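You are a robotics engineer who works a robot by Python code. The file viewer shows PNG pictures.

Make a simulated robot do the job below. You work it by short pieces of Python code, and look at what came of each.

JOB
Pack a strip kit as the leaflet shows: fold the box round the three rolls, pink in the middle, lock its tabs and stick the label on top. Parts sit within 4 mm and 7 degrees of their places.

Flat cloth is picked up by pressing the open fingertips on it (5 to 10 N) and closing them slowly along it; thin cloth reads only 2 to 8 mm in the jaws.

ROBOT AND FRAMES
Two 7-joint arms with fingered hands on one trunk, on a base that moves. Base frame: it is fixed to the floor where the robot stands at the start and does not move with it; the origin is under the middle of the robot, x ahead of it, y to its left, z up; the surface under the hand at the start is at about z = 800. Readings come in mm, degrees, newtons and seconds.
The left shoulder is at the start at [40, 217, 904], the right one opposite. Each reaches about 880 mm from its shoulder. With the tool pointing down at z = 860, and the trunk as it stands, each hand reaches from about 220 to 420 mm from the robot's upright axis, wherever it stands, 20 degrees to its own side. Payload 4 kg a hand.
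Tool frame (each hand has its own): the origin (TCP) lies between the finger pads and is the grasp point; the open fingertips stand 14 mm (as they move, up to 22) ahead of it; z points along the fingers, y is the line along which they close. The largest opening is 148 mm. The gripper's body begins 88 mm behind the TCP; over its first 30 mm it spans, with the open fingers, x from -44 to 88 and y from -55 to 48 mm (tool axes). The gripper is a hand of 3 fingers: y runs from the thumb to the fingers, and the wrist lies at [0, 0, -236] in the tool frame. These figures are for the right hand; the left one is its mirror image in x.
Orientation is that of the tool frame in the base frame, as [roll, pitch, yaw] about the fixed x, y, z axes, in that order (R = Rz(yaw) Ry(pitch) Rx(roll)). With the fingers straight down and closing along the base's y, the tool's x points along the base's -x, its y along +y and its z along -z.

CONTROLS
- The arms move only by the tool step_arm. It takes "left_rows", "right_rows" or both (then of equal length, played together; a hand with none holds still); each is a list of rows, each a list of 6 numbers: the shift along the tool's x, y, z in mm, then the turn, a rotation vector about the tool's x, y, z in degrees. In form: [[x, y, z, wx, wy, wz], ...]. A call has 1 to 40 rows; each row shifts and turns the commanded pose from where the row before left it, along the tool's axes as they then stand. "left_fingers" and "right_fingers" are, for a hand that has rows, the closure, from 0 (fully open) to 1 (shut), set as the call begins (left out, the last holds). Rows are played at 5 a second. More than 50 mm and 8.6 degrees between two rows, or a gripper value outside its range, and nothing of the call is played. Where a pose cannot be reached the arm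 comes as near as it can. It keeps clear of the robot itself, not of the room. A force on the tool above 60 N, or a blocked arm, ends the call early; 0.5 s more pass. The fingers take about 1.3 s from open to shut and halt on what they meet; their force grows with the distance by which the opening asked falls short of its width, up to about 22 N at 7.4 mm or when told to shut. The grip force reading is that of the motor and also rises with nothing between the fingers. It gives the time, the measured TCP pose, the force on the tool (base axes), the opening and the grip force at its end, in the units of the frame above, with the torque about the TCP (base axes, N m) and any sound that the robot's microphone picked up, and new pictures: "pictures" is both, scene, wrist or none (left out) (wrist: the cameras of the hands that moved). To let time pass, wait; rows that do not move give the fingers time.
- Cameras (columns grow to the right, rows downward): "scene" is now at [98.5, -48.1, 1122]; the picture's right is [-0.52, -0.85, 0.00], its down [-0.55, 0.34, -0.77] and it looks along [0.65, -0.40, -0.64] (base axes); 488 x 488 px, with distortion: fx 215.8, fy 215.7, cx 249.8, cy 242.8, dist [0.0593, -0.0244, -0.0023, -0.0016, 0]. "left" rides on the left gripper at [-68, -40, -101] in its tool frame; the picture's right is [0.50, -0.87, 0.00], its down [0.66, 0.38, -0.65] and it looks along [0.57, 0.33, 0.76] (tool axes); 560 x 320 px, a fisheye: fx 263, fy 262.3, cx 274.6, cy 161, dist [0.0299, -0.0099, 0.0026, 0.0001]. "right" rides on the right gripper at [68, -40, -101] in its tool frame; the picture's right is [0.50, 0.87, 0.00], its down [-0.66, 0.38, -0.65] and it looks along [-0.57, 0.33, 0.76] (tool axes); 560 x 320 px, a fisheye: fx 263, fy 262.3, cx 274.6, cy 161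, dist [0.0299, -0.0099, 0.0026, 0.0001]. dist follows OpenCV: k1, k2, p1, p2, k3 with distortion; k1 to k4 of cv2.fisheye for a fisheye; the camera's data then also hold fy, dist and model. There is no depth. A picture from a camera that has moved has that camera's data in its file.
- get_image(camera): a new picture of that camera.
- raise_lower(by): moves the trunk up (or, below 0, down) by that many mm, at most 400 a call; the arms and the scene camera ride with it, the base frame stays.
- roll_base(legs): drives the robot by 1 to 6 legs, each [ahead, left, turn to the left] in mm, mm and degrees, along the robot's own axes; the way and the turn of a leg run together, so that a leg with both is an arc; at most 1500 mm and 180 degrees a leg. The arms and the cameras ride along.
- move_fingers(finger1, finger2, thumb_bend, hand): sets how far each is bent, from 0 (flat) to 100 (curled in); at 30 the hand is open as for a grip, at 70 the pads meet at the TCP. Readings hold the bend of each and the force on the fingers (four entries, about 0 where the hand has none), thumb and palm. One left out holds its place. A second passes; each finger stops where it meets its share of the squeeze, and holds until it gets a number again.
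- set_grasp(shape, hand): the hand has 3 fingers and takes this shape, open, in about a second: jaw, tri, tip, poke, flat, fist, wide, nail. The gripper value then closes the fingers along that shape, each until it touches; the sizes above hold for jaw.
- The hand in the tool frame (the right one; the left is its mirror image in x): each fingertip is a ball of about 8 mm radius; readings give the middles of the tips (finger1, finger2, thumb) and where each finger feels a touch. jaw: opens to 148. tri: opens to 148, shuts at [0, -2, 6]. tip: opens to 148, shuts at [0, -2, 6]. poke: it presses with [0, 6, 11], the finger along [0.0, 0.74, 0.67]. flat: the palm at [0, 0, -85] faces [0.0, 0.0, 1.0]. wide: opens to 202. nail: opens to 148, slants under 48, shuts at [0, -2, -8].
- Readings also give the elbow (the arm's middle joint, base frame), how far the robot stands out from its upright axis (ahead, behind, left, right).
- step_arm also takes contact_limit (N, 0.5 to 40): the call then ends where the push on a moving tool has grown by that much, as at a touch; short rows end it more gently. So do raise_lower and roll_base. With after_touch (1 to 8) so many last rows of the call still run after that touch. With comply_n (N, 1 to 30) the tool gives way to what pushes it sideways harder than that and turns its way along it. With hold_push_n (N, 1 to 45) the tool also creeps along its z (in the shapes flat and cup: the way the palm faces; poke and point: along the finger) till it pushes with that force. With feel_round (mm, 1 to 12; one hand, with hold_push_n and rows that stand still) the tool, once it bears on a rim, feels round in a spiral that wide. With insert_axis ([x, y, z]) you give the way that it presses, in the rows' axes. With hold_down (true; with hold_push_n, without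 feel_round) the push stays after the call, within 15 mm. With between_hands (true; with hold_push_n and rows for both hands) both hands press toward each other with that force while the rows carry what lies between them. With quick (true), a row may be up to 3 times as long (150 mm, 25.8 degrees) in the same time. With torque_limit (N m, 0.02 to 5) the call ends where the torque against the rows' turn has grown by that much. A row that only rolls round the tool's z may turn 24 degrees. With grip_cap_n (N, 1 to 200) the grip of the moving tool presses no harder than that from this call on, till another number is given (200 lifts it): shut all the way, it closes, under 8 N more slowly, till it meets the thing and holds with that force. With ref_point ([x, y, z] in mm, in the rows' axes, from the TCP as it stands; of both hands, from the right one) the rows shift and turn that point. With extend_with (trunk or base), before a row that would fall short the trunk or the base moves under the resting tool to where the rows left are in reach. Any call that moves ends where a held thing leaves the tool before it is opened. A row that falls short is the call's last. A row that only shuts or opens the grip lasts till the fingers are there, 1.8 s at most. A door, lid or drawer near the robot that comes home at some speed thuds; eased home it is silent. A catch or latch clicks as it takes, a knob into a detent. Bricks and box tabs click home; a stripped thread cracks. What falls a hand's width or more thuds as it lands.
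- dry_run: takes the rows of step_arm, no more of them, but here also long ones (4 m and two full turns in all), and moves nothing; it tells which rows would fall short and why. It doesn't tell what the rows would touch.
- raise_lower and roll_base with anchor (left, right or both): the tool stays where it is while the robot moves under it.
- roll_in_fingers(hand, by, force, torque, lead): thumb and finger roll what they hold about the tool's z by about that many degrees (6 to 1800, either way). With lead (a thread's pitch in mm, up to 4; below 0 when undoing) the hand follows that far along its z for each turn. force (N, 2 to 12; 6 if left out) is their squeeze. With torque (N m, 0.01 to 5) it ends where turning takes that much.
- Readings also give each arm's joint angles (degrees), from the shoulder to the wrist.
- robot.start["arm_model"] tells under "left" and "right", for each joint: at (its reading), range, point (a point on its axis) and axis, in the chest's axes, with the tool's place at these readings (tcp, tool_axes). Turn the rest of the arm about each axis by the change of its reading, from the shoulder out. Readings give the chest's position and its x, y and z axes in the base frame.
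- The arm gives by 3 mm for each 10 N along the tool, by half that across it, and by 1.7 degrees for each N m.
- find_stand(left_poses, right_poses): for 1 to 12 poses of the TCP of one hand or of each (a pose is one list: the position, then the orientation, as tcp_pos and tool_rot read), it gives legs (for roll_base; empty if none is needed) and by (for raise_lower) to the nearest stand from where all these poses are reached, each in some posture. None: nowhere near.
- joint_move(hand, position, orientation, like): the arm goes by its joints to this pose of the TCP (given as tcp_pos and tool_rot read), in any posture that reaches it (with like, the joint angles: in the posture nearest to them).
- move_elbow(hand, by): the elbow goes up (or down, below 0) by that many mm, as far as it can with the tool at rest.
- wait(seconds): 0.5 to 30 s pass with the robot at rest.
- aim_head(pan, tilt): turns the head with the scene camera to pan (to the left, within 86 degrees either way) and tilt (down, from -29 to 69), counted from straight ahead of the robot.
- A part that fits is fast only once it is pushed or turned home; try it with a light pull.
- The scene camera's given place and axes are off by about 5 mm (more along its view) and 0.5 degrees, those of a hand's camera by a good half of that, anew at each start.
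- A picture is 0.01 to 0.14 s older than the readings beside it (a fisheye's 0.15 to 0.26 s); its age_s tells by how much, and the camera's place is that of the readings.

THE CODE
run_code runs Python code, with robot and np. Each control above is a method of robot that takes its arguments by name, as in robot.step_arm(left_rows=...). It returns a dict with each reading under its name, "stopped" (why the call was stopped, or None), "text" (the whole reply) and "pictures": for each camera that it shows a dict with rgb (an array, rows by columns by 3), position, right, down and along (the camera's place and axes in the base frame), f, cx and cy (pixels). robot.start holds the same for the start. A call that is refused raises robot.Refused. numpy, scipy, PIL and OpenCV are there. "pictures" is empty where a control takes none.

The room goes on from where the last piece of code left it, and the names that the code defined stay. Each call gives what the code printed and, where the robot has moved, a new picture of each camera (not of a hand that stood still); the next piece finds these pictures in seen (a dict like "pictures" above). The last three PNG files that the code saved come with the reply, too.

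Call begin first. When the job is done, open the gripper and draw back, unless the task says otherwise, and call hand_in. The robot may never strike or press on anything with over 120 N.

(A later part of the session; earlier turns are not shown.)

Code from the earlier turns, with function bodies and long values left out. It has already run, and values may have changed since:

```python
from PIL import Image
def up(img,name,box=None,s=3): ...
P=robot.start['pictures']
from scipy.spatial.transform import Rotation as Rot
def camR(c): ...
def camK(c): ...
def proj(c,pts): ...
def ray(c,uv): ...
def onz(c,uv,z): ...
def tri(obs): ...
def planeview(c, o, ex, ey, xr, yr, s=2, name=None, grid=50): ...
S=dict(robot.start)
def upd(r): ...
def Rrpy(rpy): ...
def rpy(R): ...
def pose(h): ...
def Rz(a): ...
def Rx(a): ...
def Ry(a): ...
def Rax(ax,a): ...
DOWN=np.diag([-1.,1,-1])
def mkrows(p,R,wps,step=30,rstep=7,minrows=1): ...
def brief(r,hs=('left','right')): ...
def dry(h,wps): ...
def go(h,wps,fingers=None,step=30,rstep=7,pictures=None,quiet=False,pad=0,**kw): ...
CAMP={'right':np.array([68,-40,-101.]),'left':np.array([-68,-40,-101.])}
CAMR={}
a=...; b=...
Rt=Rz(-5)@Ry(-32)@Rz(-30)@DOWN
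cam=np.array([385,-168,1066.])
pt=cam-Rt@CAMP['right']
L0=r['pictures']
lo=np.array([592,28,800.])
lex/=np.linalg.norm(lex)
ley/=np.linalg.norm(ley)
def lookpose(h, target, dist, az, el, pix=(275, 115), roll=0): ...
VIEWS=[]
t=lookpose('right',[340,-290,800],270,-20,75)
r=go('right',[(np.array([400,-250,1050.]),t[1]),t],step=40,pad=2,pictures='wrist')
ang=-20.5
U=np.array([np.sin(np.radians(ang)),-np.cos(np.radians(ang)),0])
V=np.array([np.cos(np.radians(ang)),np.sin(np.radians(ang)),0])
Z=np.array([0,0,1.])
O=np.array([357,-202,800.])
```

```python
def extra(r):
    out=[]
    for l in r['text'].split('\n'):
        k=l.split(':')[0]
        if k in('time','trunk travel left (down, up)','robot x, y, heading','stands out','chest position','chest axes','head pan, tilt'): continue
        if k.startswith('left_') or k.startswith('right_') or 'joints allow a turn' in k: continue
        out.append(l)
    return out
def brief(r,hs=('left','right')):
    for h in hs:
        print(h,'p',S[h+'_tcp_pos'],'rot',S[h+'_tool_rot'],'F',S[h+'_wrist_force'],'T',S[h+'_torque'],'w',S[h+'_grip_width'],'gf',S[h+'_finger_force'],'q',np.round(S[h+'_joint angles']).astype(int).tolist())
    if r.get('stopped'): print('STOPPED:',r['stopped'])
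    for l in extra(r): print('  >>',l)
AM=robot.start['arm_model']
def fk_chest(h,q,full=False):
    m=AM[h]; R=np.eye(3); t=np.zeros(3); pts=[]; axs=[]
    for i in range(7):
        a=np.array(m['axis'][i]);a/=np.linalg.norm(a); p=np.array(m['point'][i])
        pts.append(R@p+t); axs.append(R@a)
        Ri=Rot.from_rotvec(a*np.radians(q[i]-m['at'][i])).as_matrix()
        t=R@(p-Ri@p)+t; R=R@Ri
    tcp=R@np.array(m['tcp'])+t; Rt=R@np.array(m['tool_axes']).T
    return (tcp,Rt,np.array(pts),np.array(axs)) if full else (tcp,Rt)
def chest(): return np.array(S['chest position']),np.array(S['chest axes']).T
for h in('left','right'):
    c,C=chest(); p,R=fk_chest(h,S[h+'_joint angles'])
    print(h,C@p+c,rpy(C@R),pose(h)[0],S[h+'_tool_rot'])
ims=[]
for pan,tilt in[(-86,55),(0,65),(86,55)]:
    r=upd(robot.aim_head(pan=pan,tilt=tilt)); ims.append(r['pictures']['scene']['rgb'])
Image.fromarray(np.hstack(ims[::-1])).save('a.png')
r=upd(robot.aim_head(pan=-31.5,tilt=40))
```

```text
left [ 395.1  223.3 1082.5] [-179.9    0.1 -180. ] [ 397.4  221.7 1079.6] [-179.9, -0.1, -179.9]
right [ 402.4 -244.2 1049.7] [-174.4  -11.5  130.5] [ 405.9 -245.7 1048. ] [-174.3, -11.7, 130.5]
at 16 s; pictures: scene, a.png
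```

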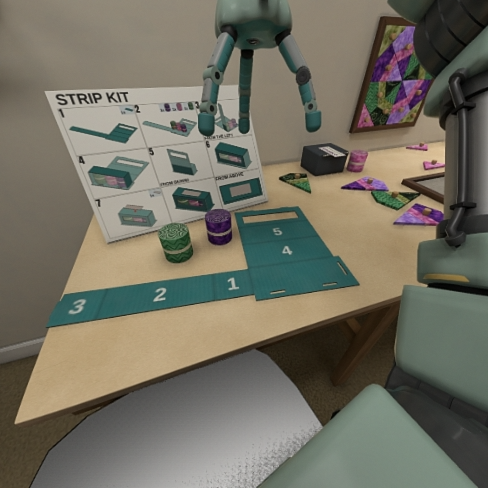

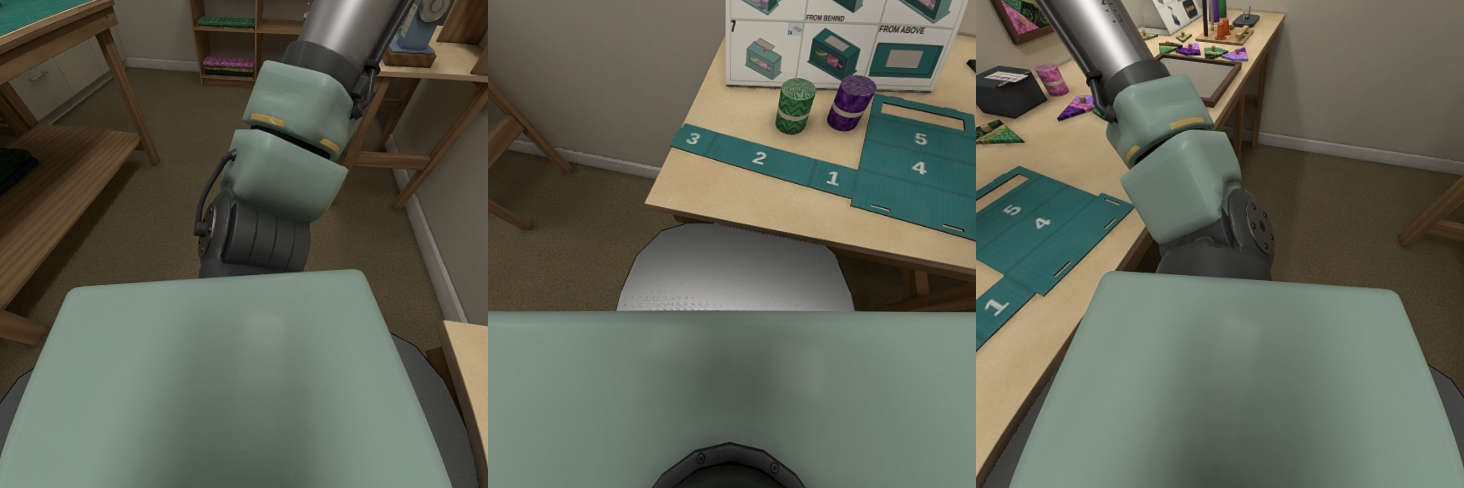

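```python
r=upd(robot.raise_lower(by=250)); brief(r); print(S['chest position'],S['stands out'],S['trunk travel left (down, up)'])
planeview(P['scene'],[0,0,0],[0,-1,0],[1,0,0],(-500,1800),(-200,1200),0.55,'a.png',grid=100)
sc=robot.get_image(camera='scene')['pictures']['scene']
planeview(sc,[0,0,0],[0,-1,0],[1,0,0],(-500,1800),(-200,1200),0.55,'b.png',grid=100);
```

```text
left p [399.2, 222.3, 1329.9] rot [180.0, -0.2, -179.9] F [0.6, -0.4, -0.8] T [0.02, 0.03, 0.05] w 148.3 gf 0.0 q [154, 30, -119, 77, -97, 145, -105]
right p [407.0, -245.6, 1294.7] rot [-174.2, -11.6, 130.5] F [0.1, -0.2, 1.0] T [0.01, 0.01, -0.05] w 147.9 gf 0.1 q [-35, 146, 66, 72, -111, 163, 107]
[3.8, -0.6, 1151.8] [517.0, 276.0, 456.0, 475.0] [-325.0, 181.0]
at 20 s; pictures: scene, right, left, a.png, b.png
```

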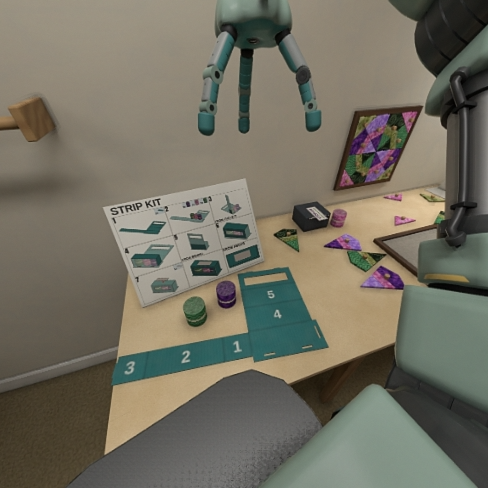

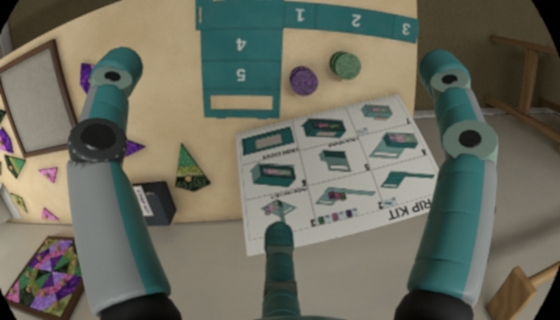

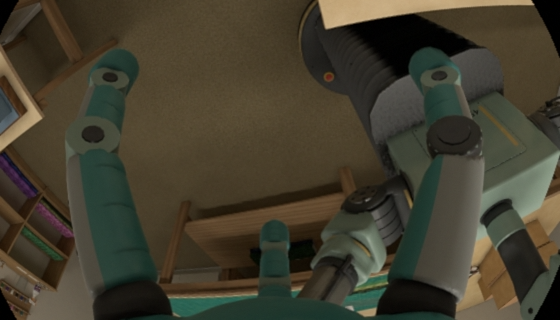

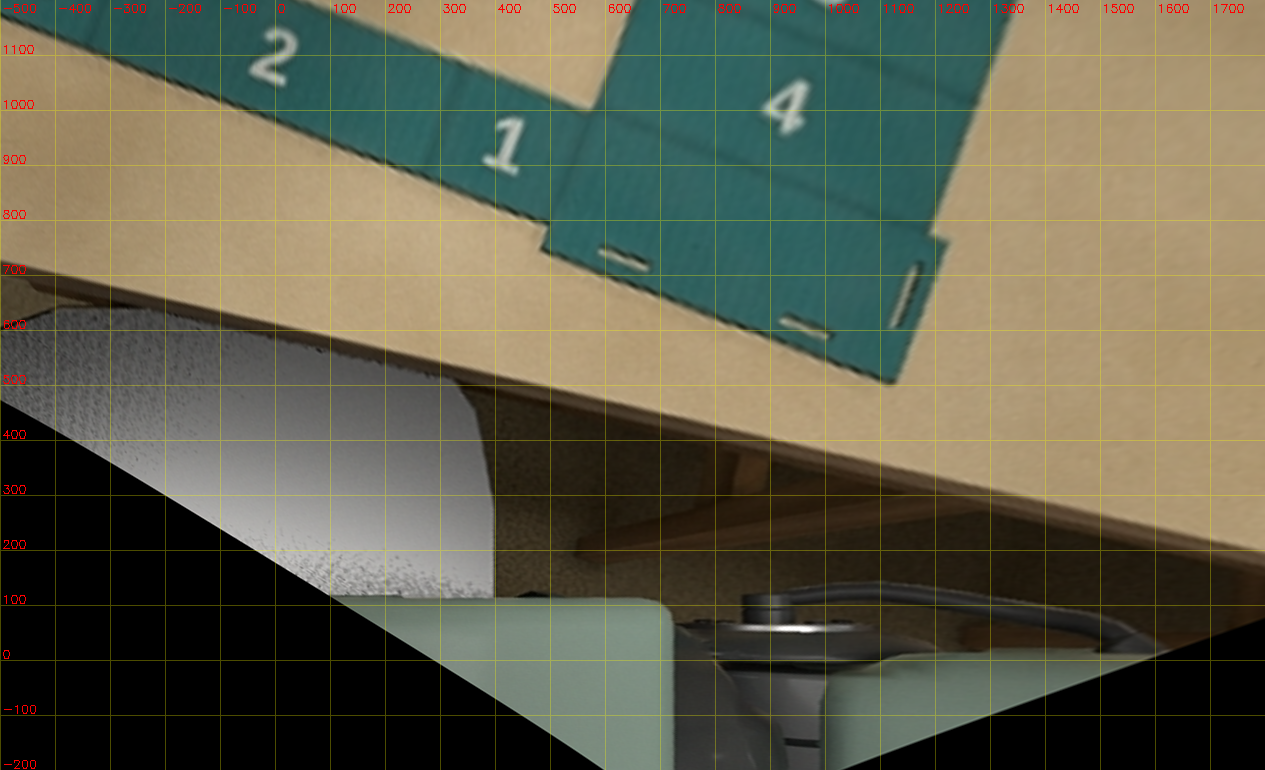

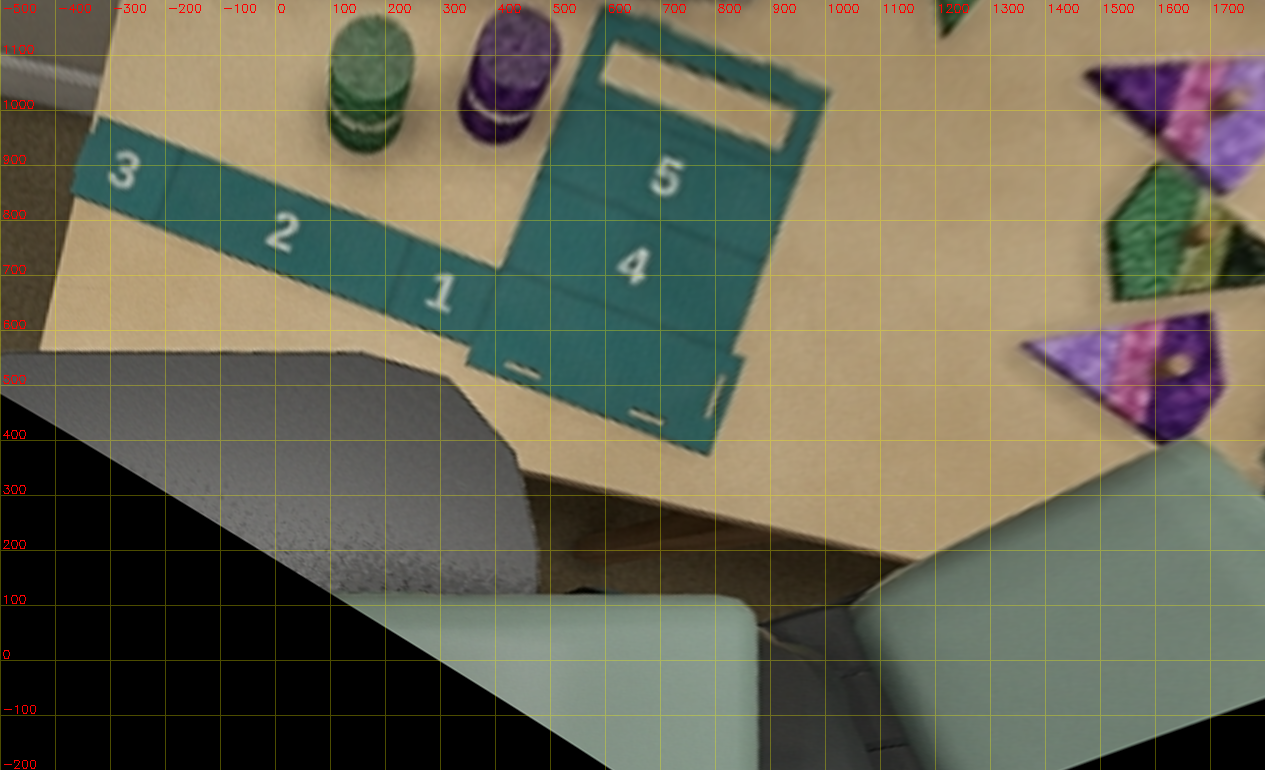

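```python
def _rot(a,th):
    K=np.array([[0,-a[2],a[1]],[a[2],0,-a[0]],[-a[1],a[0],0]]); return np.eye(3)+np.sin(th)*K+(1-np.cos(th))*K@K
_M={}
for h in('left','right'):
    m=AM[h]; _M[h]=(np.array([np.array(a)/np.linalg.norm(a) for a in m['axis']]),np.array(m['point']),np.array(m['at']),np.array(m['tcp']),Rot.from_matrix(np.array(m['tool_axes']).T).as_matrix(),np.array(m['range']))
def fk_chest(h,q,full=False):
    A,Pn,at,tcp,TR,rg=_M[h]; R=np.eye(3); t=np.zeros(3); pts=np.zeros((7,3)); axs=np.zeros((7,3))
    for i in range(7):
        pts[i]=R@Pn[i]+t; axs[i]=R@A[i]
        Ri=_rot(A[i],np.radians(q[i]-at[i])); t=R@(Pn[i]-Ri@Pn[i])+t; R=R@Ri
    return (R@tcp+t,R@TR,pts,axs) if full else (R@tcp+t,R@TR)
def rvec(R):
    v=np.array([R[2,1]-R[1,2],R[0,2]-R[2,0],R[1,0]-R[0,1]])/2; s=np.linalg.norm(v); c=(np.trace(R)-1)/2
    if s<1e-6: return v if c>0 else Rot.from_matrix(R).as_rotvec()
    return v/s*np.arctan2(s,c)
def ik(h,p,R,q0,ch=None,it=60,center=0.0):
    c,C=ch if ch is not None else chest()
    p=C.T@(np.asarray(p,float)-c); R=C.T@R; q=np.array(q0,float); rg=_M[h][5]; mid=rg.mean(1); half=(rg[:,1]-rg[:,0])/2
    for k in range(it):
        t,Rt,pts,axs=fk_chest(h,q,True)
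        e=np.r_[(p-t)/200,rvec(R@Rt.T)]
        J=np.r_[np.cross(axs,t-pts).T/200,axs.T]
        if np.linalg.norm(e)<1e-3 and (center==0 or k>it-10): break
        free=np.ones(7,bool)
        for _ in range(3):
            Jf=J*free; Ji=Jf.T@np.linalg.inv(Jf@Jf.T+2e-3*np.eye(6)); dq=Ji@e
            if center and k<it-10:
                x=(q-mid)/half; dq+=(np.eye(7)-Ji@Jf)@(-center*x**5*free)
            dq=np.degrees(dq); bad=((q<=rg[:,0])&(dq<0))|((q>=rg[:,1])&(dq>0))
            if not bad.any(): break
            free&=~bad
        dq*=min(1,20/max(1e-9,np.abs(dq).max()))
        q=np.clip(q+dq,rg[:,0],rg[:,1])
    t,Rt,pts,axs=fk_chest(h,q,True)
    return q,np.linalg.norm(p-t),np.degrees(np.linalg.norm(rvec(R@Rt.T))),C@pts[3]+c
def margin(h,q):
    rg=_M[h][5]; return np.minimum(q-rg[:,0],rg[:,1]-q).min()
_rng=np.random.default_rng(0)
def ikall(h,p,R,ch=None,n=14):
    rg=_M[h][5]; out=[]
    for i in range(n):
        q0=S[h+'_joint angles'] if i==0 else rg[:,0]+(rg[:,1]-rg[:,0])*_rng.uniform(0.1,0.9,7)
        q,ep,er,el=ik(h,p,R,q0,ch,center=0.5)
        if ep<2 and er<1 and not any(np.abs(q-o[1]).max()<12 for o in out): out.append((margin(h,q),q,el))
    return sorted(out,key=lambda o:-o[0])
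t=lookpose('left',[200,-50,800],560,-90,25)
print(t[0],rpy(t[1])); print(dry('left',[t]))
for o in ikall('left',*t): print(o)
for o in ikall('right',[350,-290,950],Rz(-50)@DOWN): print('R',o)
```

```text
[199.8 335.5 997.4] [161.4 -29.2 -55. ]
every row is in reach
left fingertips at the last pose, as now bent (base frame): [[131.0, 365.0, 969.0], [201.0, 263.0, 1038.0], [273.0, 365.0, 970.0]]
(np.float64(6.157471932638259), array([ 69.4, 112.6, -66.9, 137.8, -75.4,  86.2,  25.8]), array([ -62.7,  565.5, 1203.3]))
(np.float64(6.147063829813163), array([-35.1,  66.3,  63.6, 137.9, -99. , 125.5,  27.7]), array([ -18.3,  562.9, 1044.4]))
(np.float64(6.14010869215835), array([ 131.4,    8.1,  108. ,  137.9,   25.1,   87.5, -115.7]), array([ 315.5,  298.1, 1381.2]))
(np.float64(0.0), array([ -49.3,   68.6,   72.4,  137.8,  164. , -116.2,  -73.6]), array([ -34.2,  568. , 1075.4]))
R (np.float64(10.59338532656949), array([ 102.7,   65.5,  -98.2,  133.4,  130.6, -107.8,   61.9]), array([ 216.1, -535.2, 1188.5]))
R (np.float64(10.579244802349336), array([  62.9,   59.6,  -47.7,  133.4,  152.4, -147.4,   89. ]), array([ 231.6, -519.2, 1078.4]))
R (np.float64(10.5659900278757), array([-38.9, 128.9,  29.4, 133.4, 121.3, -69. ,  41.4]), array([ 212.7, -489.9, 1324.4]))
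R (np.float64(7.595717429042082), array([  80. ,   64.5,  -70.1,  133.4, -129.8,  125.6,  164.4]), array([ 222.6, -532.8, 1131.7]))
R (np.float64(0.0), array([ 134.1,  -23. ,  139.4,  133.4,  -93.6,  -52.5, -111.1]), array([ 303.7,  -90.4, 1375.5]))
R (np.float64(0.0), array([134.1, -23. , 139.4, 133.4,  58.7,  52.5,  41.2]), array([ 303.6,  -90.4, 1375.6]))
at 20 s; pictures: scene
```

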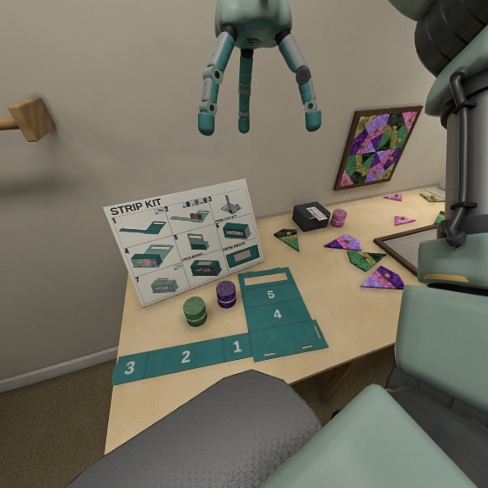

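```python
t=lookpose('left',[230,-50,800],640,-95,22)
print(t[0]); print(dry('left',[t]))
r=go('left',[t],step=40,pad=2,pictures='wrist')
up(r['pictures']['left']['rgb'][::-1,::-1],'a.png',None,2.3)
side=r['pictures']['left']
```

```text
[ 270.7  417.7 1006.9]
every row is in reach
left fingertips at the last pose, as now bent (base frame): [[204.0, 452.0, 977.0], [266.0, 348.0, 1052.0], [346.0, 440.0, 978.0]]
left p [272.5, 416.7, 1006.2] rot [159.8, -31.8, -59.2] F [1.0, 1.2, 0.9] T [0.01, 0.01, 0.04] w 148.3 gf 0.1 q [134, 102, -117, 111, -98, 125, 2]
at 24 s; pictures: scene, left, a.png
```

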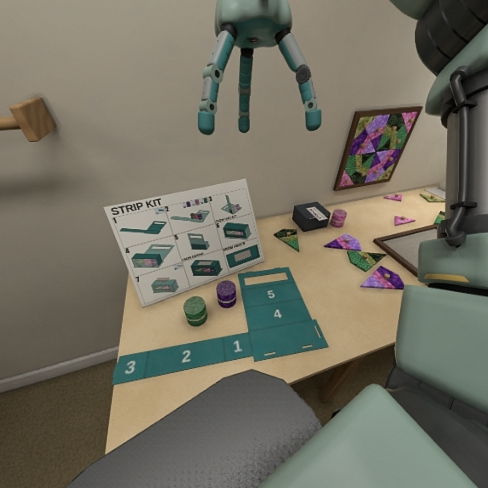

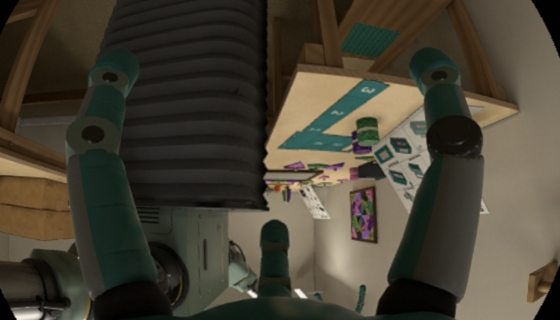

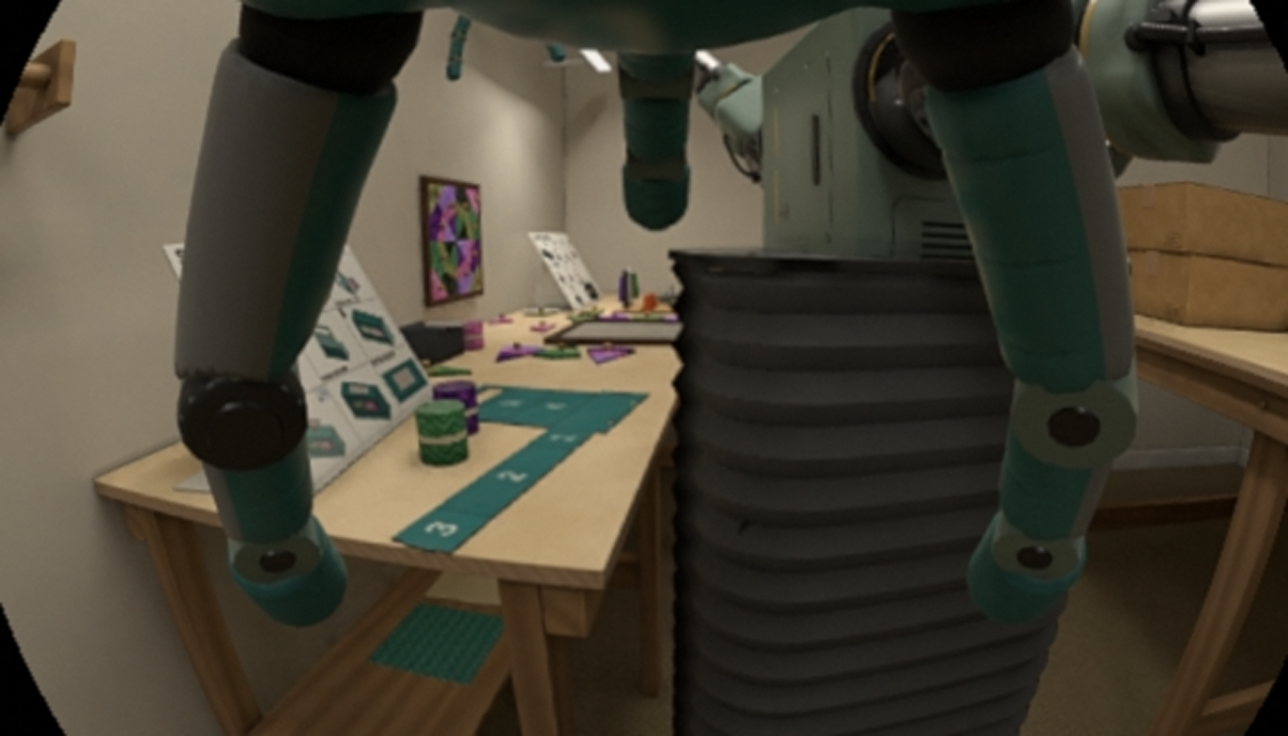

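```python
planeview(L0['left'],[0,0,0],[0,-1,0],[1,0,0],(-1800,1500),(-1800,600),0.35,'a.png',grid=200);
print(onz(L0['left'],[(178,227),(330,213)],0))
r=upd(robot.aim_head(pan=86,tilt=40)); a=r['pictures']['scene']
r=upd(robot.aim_head(pan=-86,tilt=40)); b=r['pictures']['scene']
Image.fromarray(np.hstack([a['rgb'],b['rgb']])).save('b.png')
r=upd(robot.aim_head(pan=-10,tilt=45))
```

```text
Traceback (most recent call last):
  File "code11", line 2, in <module>
    planeview(L0['left'],[0,0,0],[0,-1,0],[1,0,0],(-1800,1500),(-1800,600),0.35,'a.png',grid=200);
              ~~^^^^^^^^
KeyError: 'left'
at 24 s; pictures: none, as the robot has not moved
```

```python
planeview(P['left'],[0,0,0],[0,-1,0],[1,0,0],(-1800,1500),(-1800,600),0.35,'a.png',grid=200);
r=upd(robot.aim_head(pan=86,tilt=35)); a=r['pictures']['scene']
r=upd(robot.aim_head(pan=-86,tilt=35)); b=r['pictures']['scene']
Image.fromarray(np.hstack([a['rgb'],b['rgb']])).save('b.png')
r=upd(robot.aim_head(pan=-10,tilt=45))
```

```text
at 32 s; pictures: scene, a.png, b.png
```

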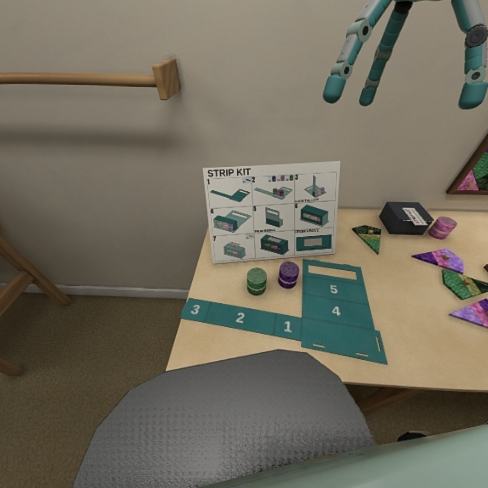

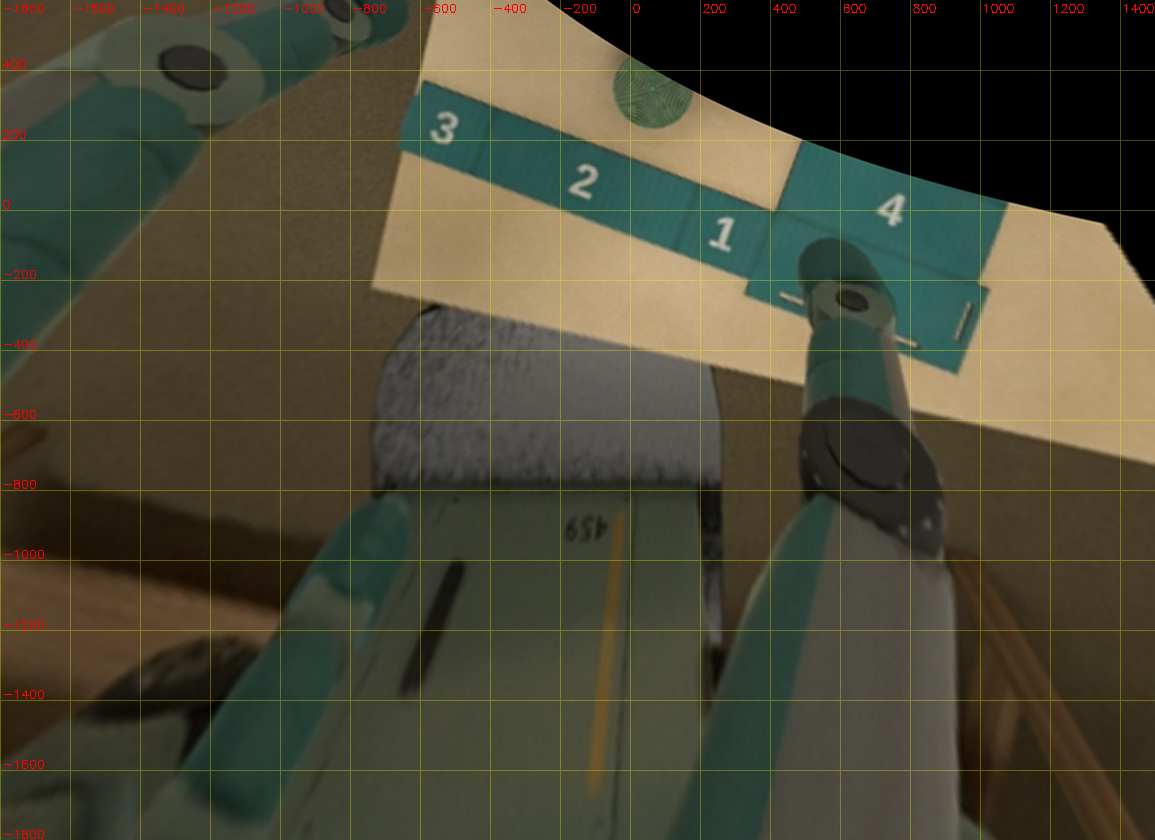

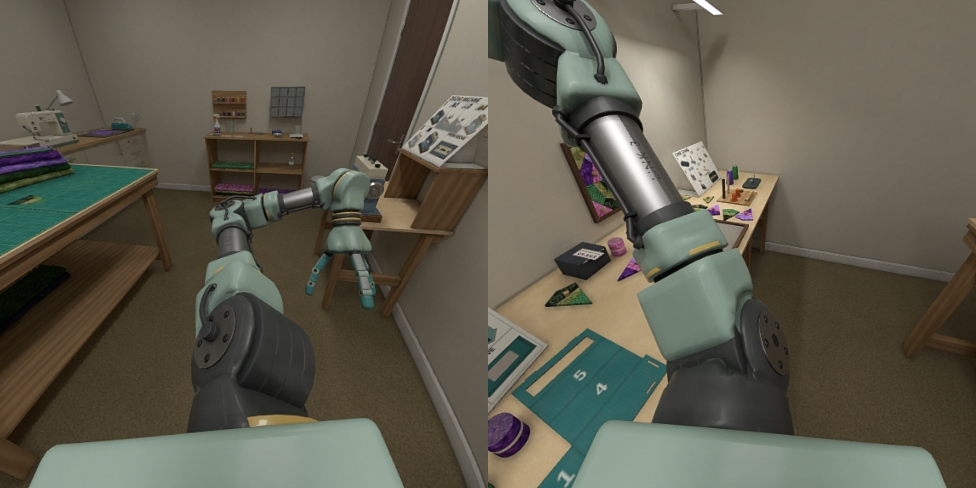

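```python
r=upd(robot.roll_base(legs=[[-70,0,0],[0,-50,-15]])); brief(r); print(S['robot x, y, heading'],S['chest position'])
t=lookpose('right',[340,-290,800],300,-20,75)
for o in ikall('right',*t,n=25): print(o)
```

```text
left p [294.6, 283.4, 1007.6] rot [159.7, -31.8, -74.2] F [0.2, -0.4, -0.1] T [-0.01, -0.02, -0.01] w 148.3 gf 0.0 q [134, 102, -117, 111, -98, 125, 2]
right p [252.7, -390.8, 1297.0] rot [-174.0, -11.4, 115.4] F [-0.2, 0.9, 0.7] T [-0.03, -0.01, 0.0] w 147.9 gf 0.0 q [-35, 147, 65, 72, -111, 163, 106]
[-80.9, -49.3, -15.0] [-72.1, -48.6, 1153.3]
(np.float64(16.58769713270766), array([  98.5,   30.6,  -94.7,   98.9, -105.1,  113.8,  155.4]), array([ 181.7, -504.7, 1202. ]))
(np.float64(14.227703135430545), array([ 101. ,   30.3,  -98.5,   98.9,  149.8, -110.2,   47.4]), array([ 180.7, -503. , 1214.4]))
at 34 s; pictures: scene, right, left
```

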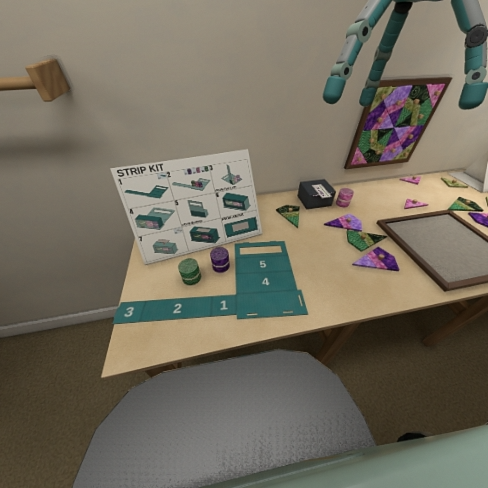

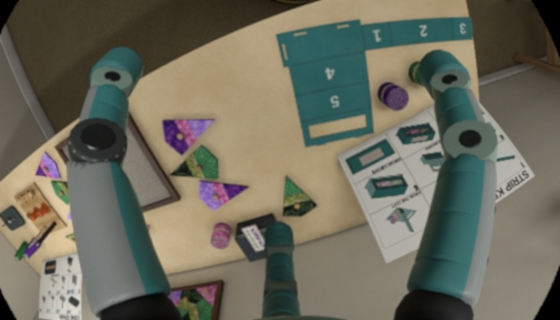

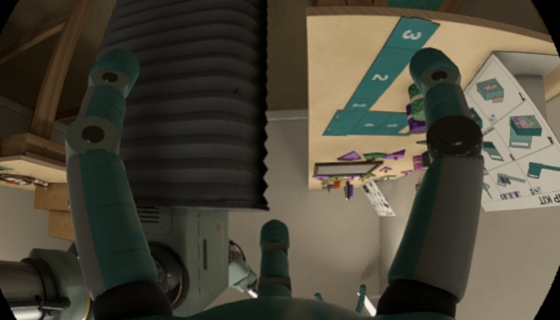

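```python
def jmove(h,p,R,like=None):
    a=dict(hand=h,position=[float(x) for x in p],orientation=[float(x) for x in rpy(R)])
    if like is not None: a['like']=[float(x) for x in like]
    r=upd(robot.joint_move(**a)); brief(r,(h,)); return r
def snap(h,settle=True):
    if settle: upd(robot.wait(seconds=0.5))
    return robot.get_image(camera=h)['pictures'][h]
p1=np.array([320,-400,1080.])
sol=ikall('right',p1,t[1],n=20); print(sol)
q,ep,er,el=ik('right',p1,t[1],[98,30,-95,99,-105,114,155],center=0.5); print(q,ep,er)
jmove('right',p1,t[1],q)
r=go('right',[t],step=40,pad=2)
VIEWS=[snap('right')]
planeview(VIEWS[-1],O,U,V,(-100,240),(-100,240),3.5,'a.png',grid=20);
```

```text
[(np.float64(36.99779397477187), array([ 118.5,   37.3, -110. ,   84.3,  -99.9,  125.8,  124.8]), array([ 122.4, -528.5, 1293.4])), (np.float64(0.0), array([-52. , 147. ,  52.1,  84.4, -82.9, 112.3, 125.3]), array([ 115.7, -506.1, 1337.6])), (np.float64(0.0), array([131.8, -23. , 136. ,  84.3,   6.1, 104.5,  54.8]), array([ 201.9, -216. , 1368. ]))]
[ 118.5   37.3 -110.    84.3  -99.9  125.8  124.8] 9.882799321627257e-05 5.6205572665285534e-05
right p [319.9, -399.9, 1079.1] rot [-172.0, -13.9, 129.0] F [-0.1, -0.2, 0.0] T [0.03, 0.01, -0.03] w 147.9 gf 0.1 q [118, 38, -108, 85, -101, 128, 125]
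right p [311.3, -279.1, 971.7] rot [-171.8, -13.3, 129.5] F [-0.1, -0.1, 1.2] T [0.01, 0.0, -0.02] w 147.9 gf 0.0 q [102, 30, -100, 100, -100, 109, 158]
at 44 s; pictures: scene, right, a.png
```

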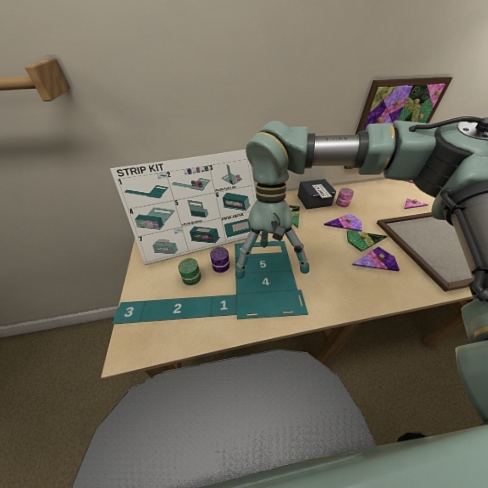

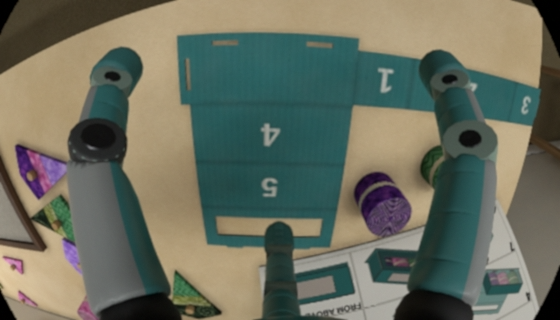

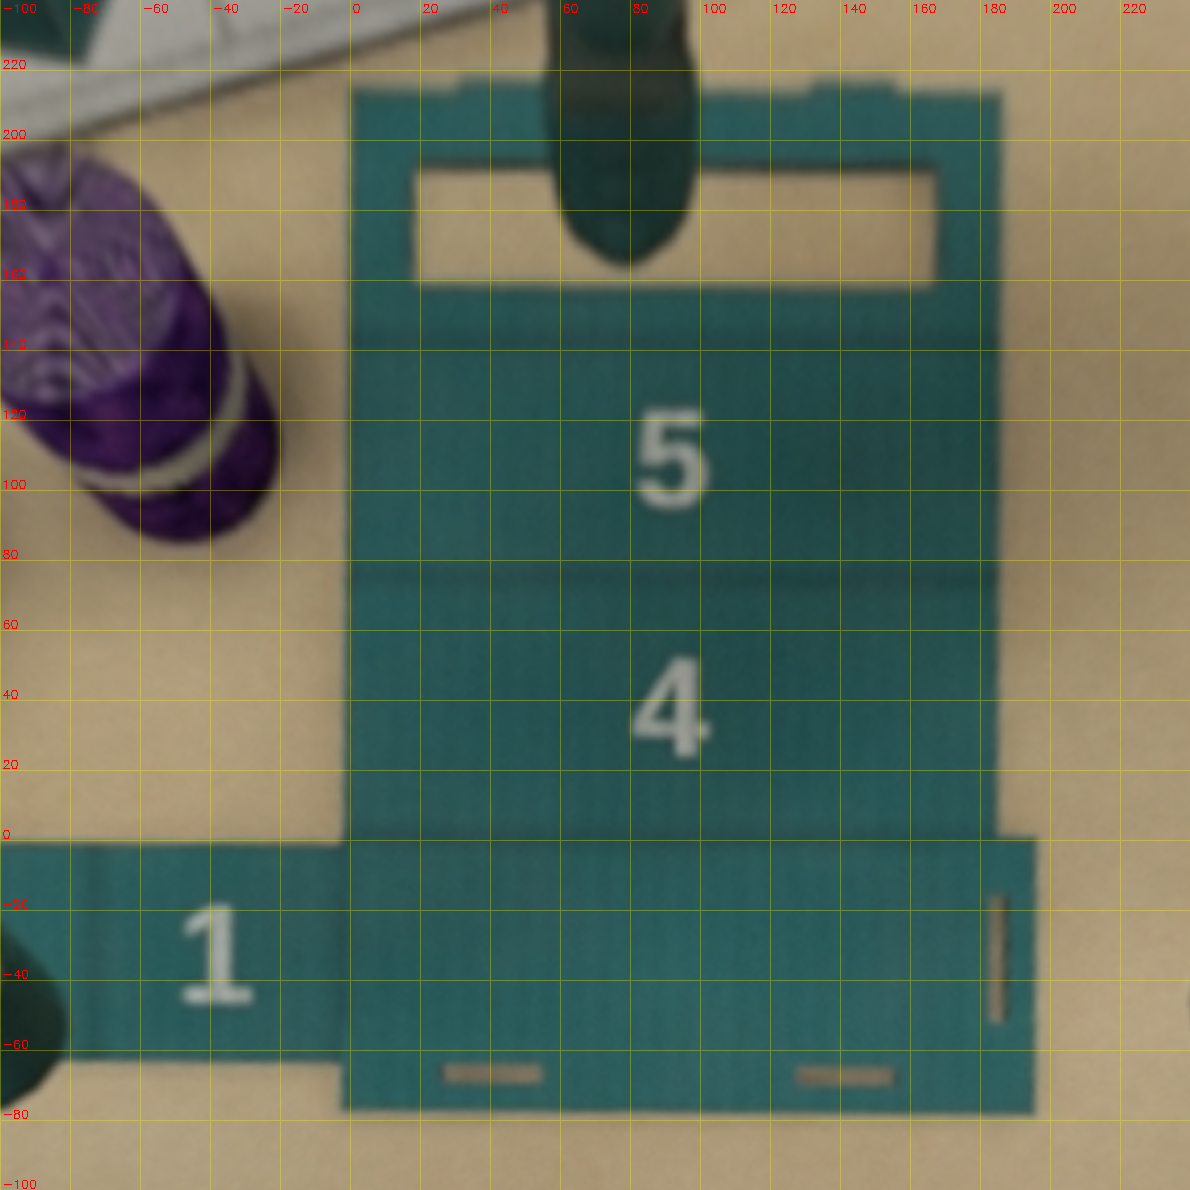

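```python
def B(u,v,z=0): return O+u*U+v*V+z*Z
def toB(p): 
    d=np.asarray(p,float)-O; return np.array([d@U,d@V,d@Z]).T
tests=[(B(90,-20),240,10,70),(B(90,20),260,40,55),(B(90,0),250,-10,45),(B(40,60),280,70,60),(B(90,100),260,0,80),(B(90,-30),200,20,85)]
for a in tests:
    t=lookpose('right',*a,pix=(275,130))
    q,ep,er,el=ik('right',*t,S['right_joint angles'],center=0.5)
    print(toB(t[0]),q,round(ep,1),round(er,1),dry('right',[t]).split('\n')[0])
```

```text
[104.6 -46.4 108.3] [  95.5   30.6 -100.8  109.7 -111.6  108.4  137.7] 0.0 0.0 every row is in reach
[149.4 -14.6 113.2] [  97.1   43.5 -100.6  118.8 -118.3   97.9  109.7] 0.0 0.0 every row is in reach
[103.8 -79.   92.5] [  74.5   37.   -78.5  138.5 -152.4  126.   167.9] 0.0 0.0 every row is in reach
[108.5  59.7 136.1] [ 103.1   29.5 -106.7   97.3 -111.4   98.9   69.9] 0.0 0.0 every row is in reach
[ 94.2  86.2 131.6] [  98.9   12.8 -113.2   57.1 -103.1  123.   102.2] 0.0 0.0 every row is in reach
[ 87.8 -28.7  72.6] [  95.2   16.3 -112.5   88.8 -105.5  114.2  115. ] 0.0 0.0 every row is in reach
at 44 s; pictures: scene
```

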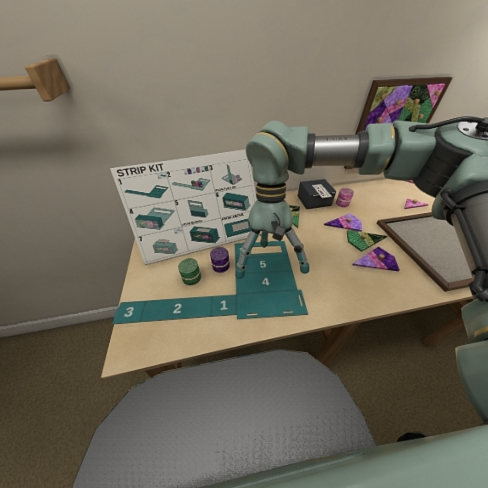

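```python
def snap(h):
    r=upd(robot.step_arm(**{h+'_rows':[[0]*6]*2},pictures='wrist')); c=dict(r['pictures'][h]); c['hand']=h; c['pose']=pose(h); return c
VIEWS[0]['hand']='right'; VIEWS[0]['pose']=pose('right')
for a in [tests[i] for i in (0,2,1,3,4,5)]:
    t=lookpose('right',*a,pix=(275,130))
    go('right',t,step=40); VIEWS.append(snap('right'))
Image.fromarray(np.vstack([np.hstack([v['rgb'] for v in VIEWS[1+2*i:3+2*i]]) for i in range(3)])).save('a.png')
planeview(VIEWS[-1],O,U,V,(-20,220),(-90,40),5,'b.png',grid=10);
```

```text
right p [278.1, -285.4, 908.8] rot [-172.9, -12.4, 159.2] F [0.2, -0.2, 1.2] T [0.0, -0.04, 0.0] w 147.9 gf 0.1 q [99, 30, -105, 110, -107, 104, 139]
right p [246.6, -270.2, 891.1] rot [174.3, 9.6, 139.8] F [-0.1, 0.4, -0.7] T [0.0, 0.01, 0.0] w 147.9 gf 0.0 q [79, 37, -84, 139, -148, 120, 174]
right p [292.3, -336.9, 914.3] rot [179.5, 0.8, -169.6] F [-0.1, 0.3, 0.0] T [-0.01, -0.03, 0.03] w 147.9 gf 0.0 q [90, 44, -90, 119, -125, 108, 105]
right p [374.5, -326.1, 935.8] rot [-178.0, -3.8, -139.9] F [0.0, -0.2, 0.5] T [0.0, -0.02, -0.05] w 147.9 gf 0.1 q [98, 31, -97, 98, -120, 109, 66]
right p [404.3, -318.6, 932.4] rot [-167.8, -20.9, 148.0] F [-0.1, 0.0, 0.3] T [0.01, -0.03, -0.01] w 147.9 gf 0.0 q [95, 15, -102, 58, -116, 131, 100]
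right p [298.6, -274.2, 872.5] rot [-164.4, -24.5, 166.9] F [-0.4, 0.3, 0.4] T [0.02, 0.02, -0.02] w 147.9 gf 0.2 q [89, 19, -102, 90, -119, 126, 112]
at 58 s; pictures: scene, right, a.png, b.png
```

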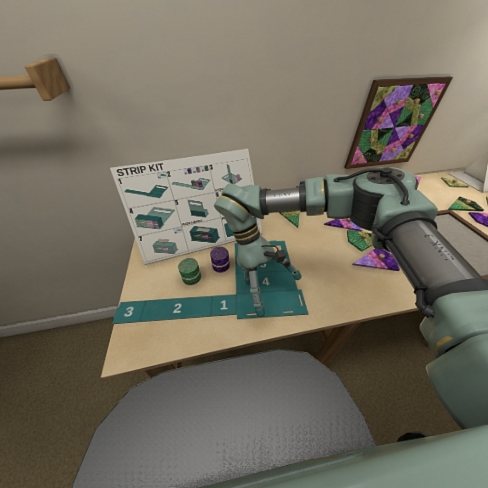

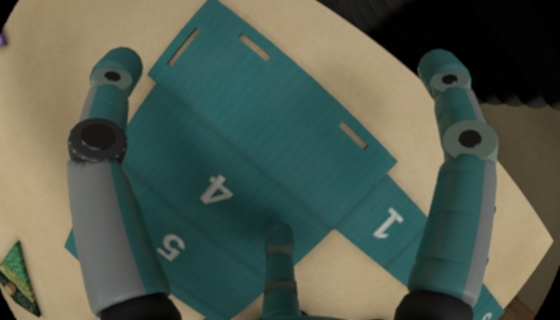

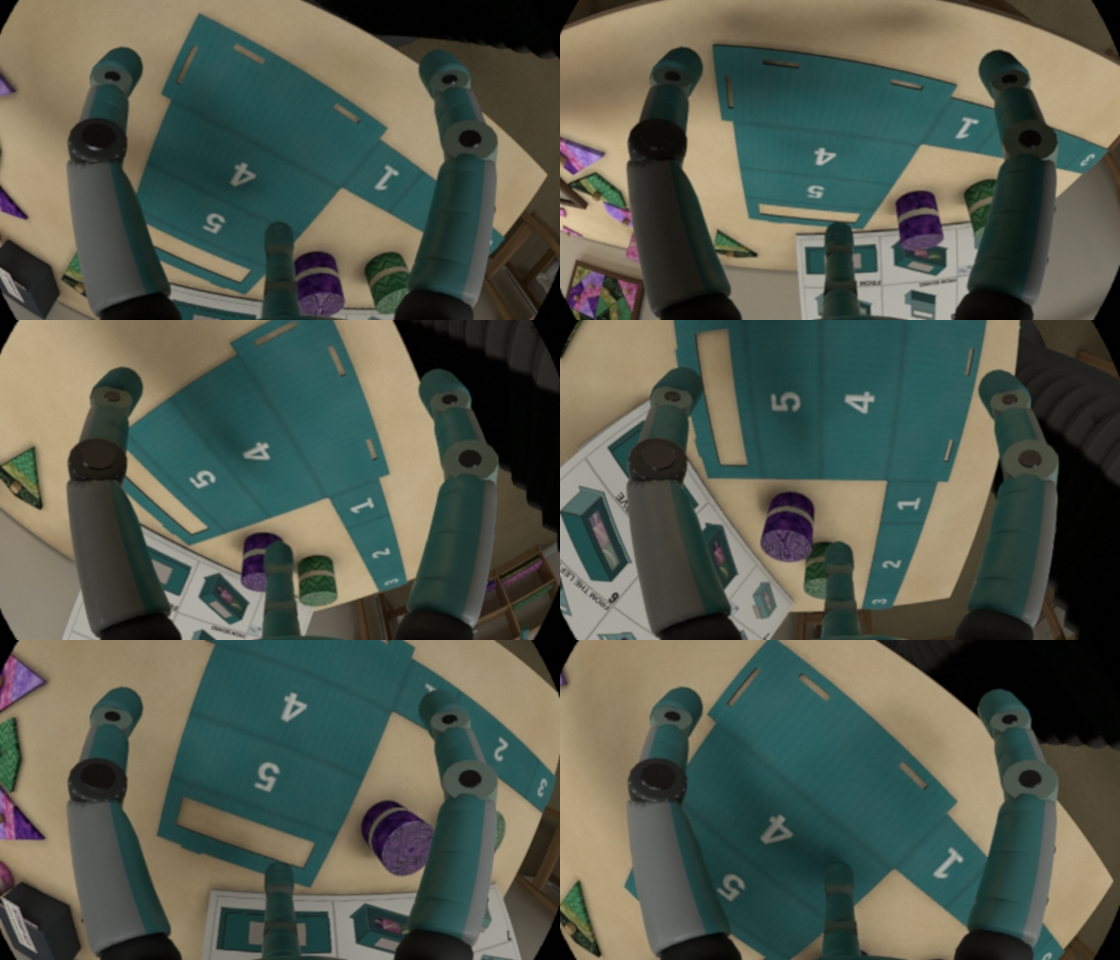

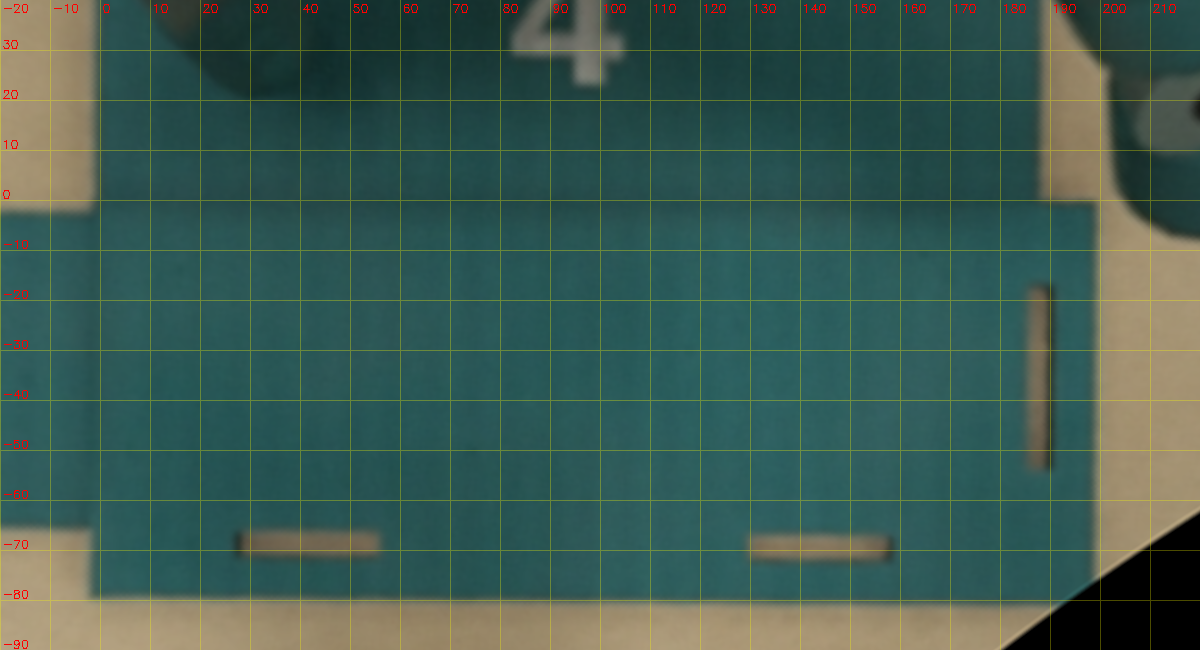

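```python
go('right',(B(300,0,200),Rz(-20)@DOWN),step=40)
testsL=[(B(-280,-30),250,-50,65),(B(-160,-30),300,-40,75),(B(-20,-30),260,-60,65),(B(80,0),270,-90,65),(B(-300,-30),220,-110,50),(B(-200,-30),280,-20,55)]
for a in testsL:
    t=lookpose('left',*a,pix=(275,130))
    print(toB(t[0]),[(round(o[0]),o[1].round().tolist()) for o in ikall('left',*t)[:3]],dry('left',[t]).split('\n')[0])
```

```text
right p [252.3, -483.6, 1000.6] rot [-180.0, 0.2, 159.7] F [-1.1, 0.2, 0.0] T [0.01, -0.01, 0.02] w 147.9 gf 0.2 q [101, 63, -89, 113, -123, 121, 104]
[-301.4  -68.2  114.4] [(31, [98.0, 50.0, -103.0, 113.0, 132.0, -110.0, 3.0]), (31, [100.0, 50.0, -105.0, 113.0, -118.0, 108.0, 113.0]), (6, [-57.0, 141.0, 40.0, 113.0, 130.0, -76.0, -17.0])] every row is in reach
[-171.9  -64.1  168.5] [(41, [105.0, 27.0, -106.0, 102.0, -102.0, 113.0, 129.0]), (11, [106.0, 27.0, -106.0, 102.0, 153.0, -112.0, 23.0])] every row is in reach
[-50.4 -67.1 123.4] [(35, [99.0, 12.0, -101.0, 105.0, -109.0, 103.0, 134.0]), (29, [98.0, 12.0, -101.0, 105.0, 135.0, -104.0, 19.0])] every row is in reach
[ 31.2 -18.4 132.5] [(20, [97.0, -3.0, -98.0, 86.0, 136.0, -112.0, -11.0]), (19, [103.0, -4.0, -106.0, 86.0, -106.0, 102.0, 99.0])] every row is in reach
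[-352.6  -30.6   76.2] [(38, [79.0, 60.0, -83.0, 106.0, 120.0, -103.0, -78.0]), (38, [89.0, 60.0, -97.0, 106.0, -116.0, 94.0, 42.0]), (10, [-56.0, 136.0, 26.0, 106.0, -80.0, 53.0, 48.0])] every row is in reach
[-199.1 -110.1  129.6] [(12, [100.0, 43.0, -100.0, 132.0, 123.0, -100.0, 54.0]), (11, [83.0, 43.0, -79.0, 132.0, -133.0, 122.0, 161.0]), (1, [-56.0, 146.0, 48.0, 132.0, 116.0, -67.0, 39.0])] every row is in reach
at 60 s; pictures: scene, right
```

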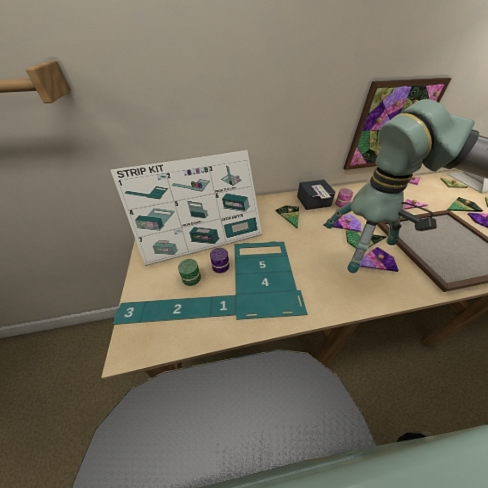

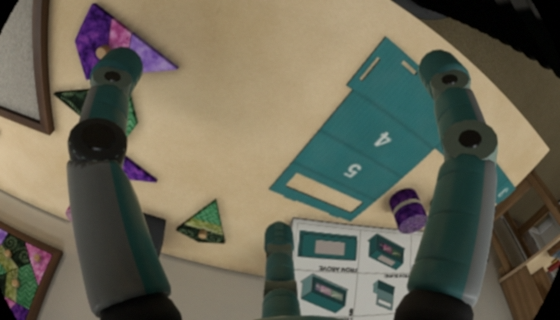

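```python
for a in [testsL[i] for i in (4,0,5,1,2,3)]:
    t=lookpose('left',*a,pix=(275,130))
    go('left',t,step=40); VIEWS.append(snap('left'))
t=lookpose('left',*testsL[1],pix=(275,130)); go('left',t,step=40)
Image.fromarray(np.vstack([np.hstack([v['rgb'] for v in VIEWS[7+2*i:9+2*i]]) for i in range(3)])).save('a.png')
planeview(VIEWS[8],O,U,V,(-360,-200),(-90,30),7,'b.png',grid=10);
planeview(VIEWS[7],O,U,V,(-360,-200),(-90,30),7,'c.png',grid=10);
```

```text
left p [449.7, 139.5, 875.5] rot [177.2, -5.4, -80.0] F [-0.2, 0.0, -1.2] T [0.01, -0.01, 0.0] w 148.3 gf 0.1 q [109, 57, -124, 107, -102, 78, 47]
left p [399.5, 103.9, 915.3] rot [-175.0, 7.8, -19.4] F [0.3, 0.8, -1.3] T [0.0, 0.0, 0.01] w 148.3 gf 0.1 q [111, 48, -120, 114, -108, 95, 117]
left p [324.6, 21.5, 928.4] rot [-180.0, -1.0, 10.1] F [0.3, 0.3, 0.0] T [-0.02, 0.0, -0.02] w 148.3 gf 0.1 q [101, 44, -100, 133, -118, 100, 173]
left p [354.9, -17.5, 968.0] rot [-169.6, 16.2, -8.2] F [-0.2, 0.2, 0.1] T [0.0, 0.01, -0.04] w 148.3 gf 0.2 q [107, 28, -106, 104, -101, 113, 130]
left p [312.1, -129.9, 922.5] rot [-175.2, 8.1, -30.0] F [0.9, -0.7, 0.2] T [0.01, 0.02, 0.01] w 148.3 gf 0.1 q [101, 13, -102, 107, -108, 102, 134]
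left p [328.3, -225.5, 932.6] rot [-174.8, 7.6, -59.4] F [0.4, -0.1, -0.7] T [0.01, -0.03, 0.01] w 148.3 gf 0.0 q [104, -3, -105, 88, -106, 102, 100]
left p [358.7, -17.7, 969.0] rot [-170.3, 16.4, -9.0] F [0.5, -0.1, -0.5] T [-0.02, 0.01, 0.0] w 148.3 gf 0.2 q [107, 28, -107, 103, -100, 112, 129]
at 77 s; pictures: scene, left, a.png, b.png, c.png
```

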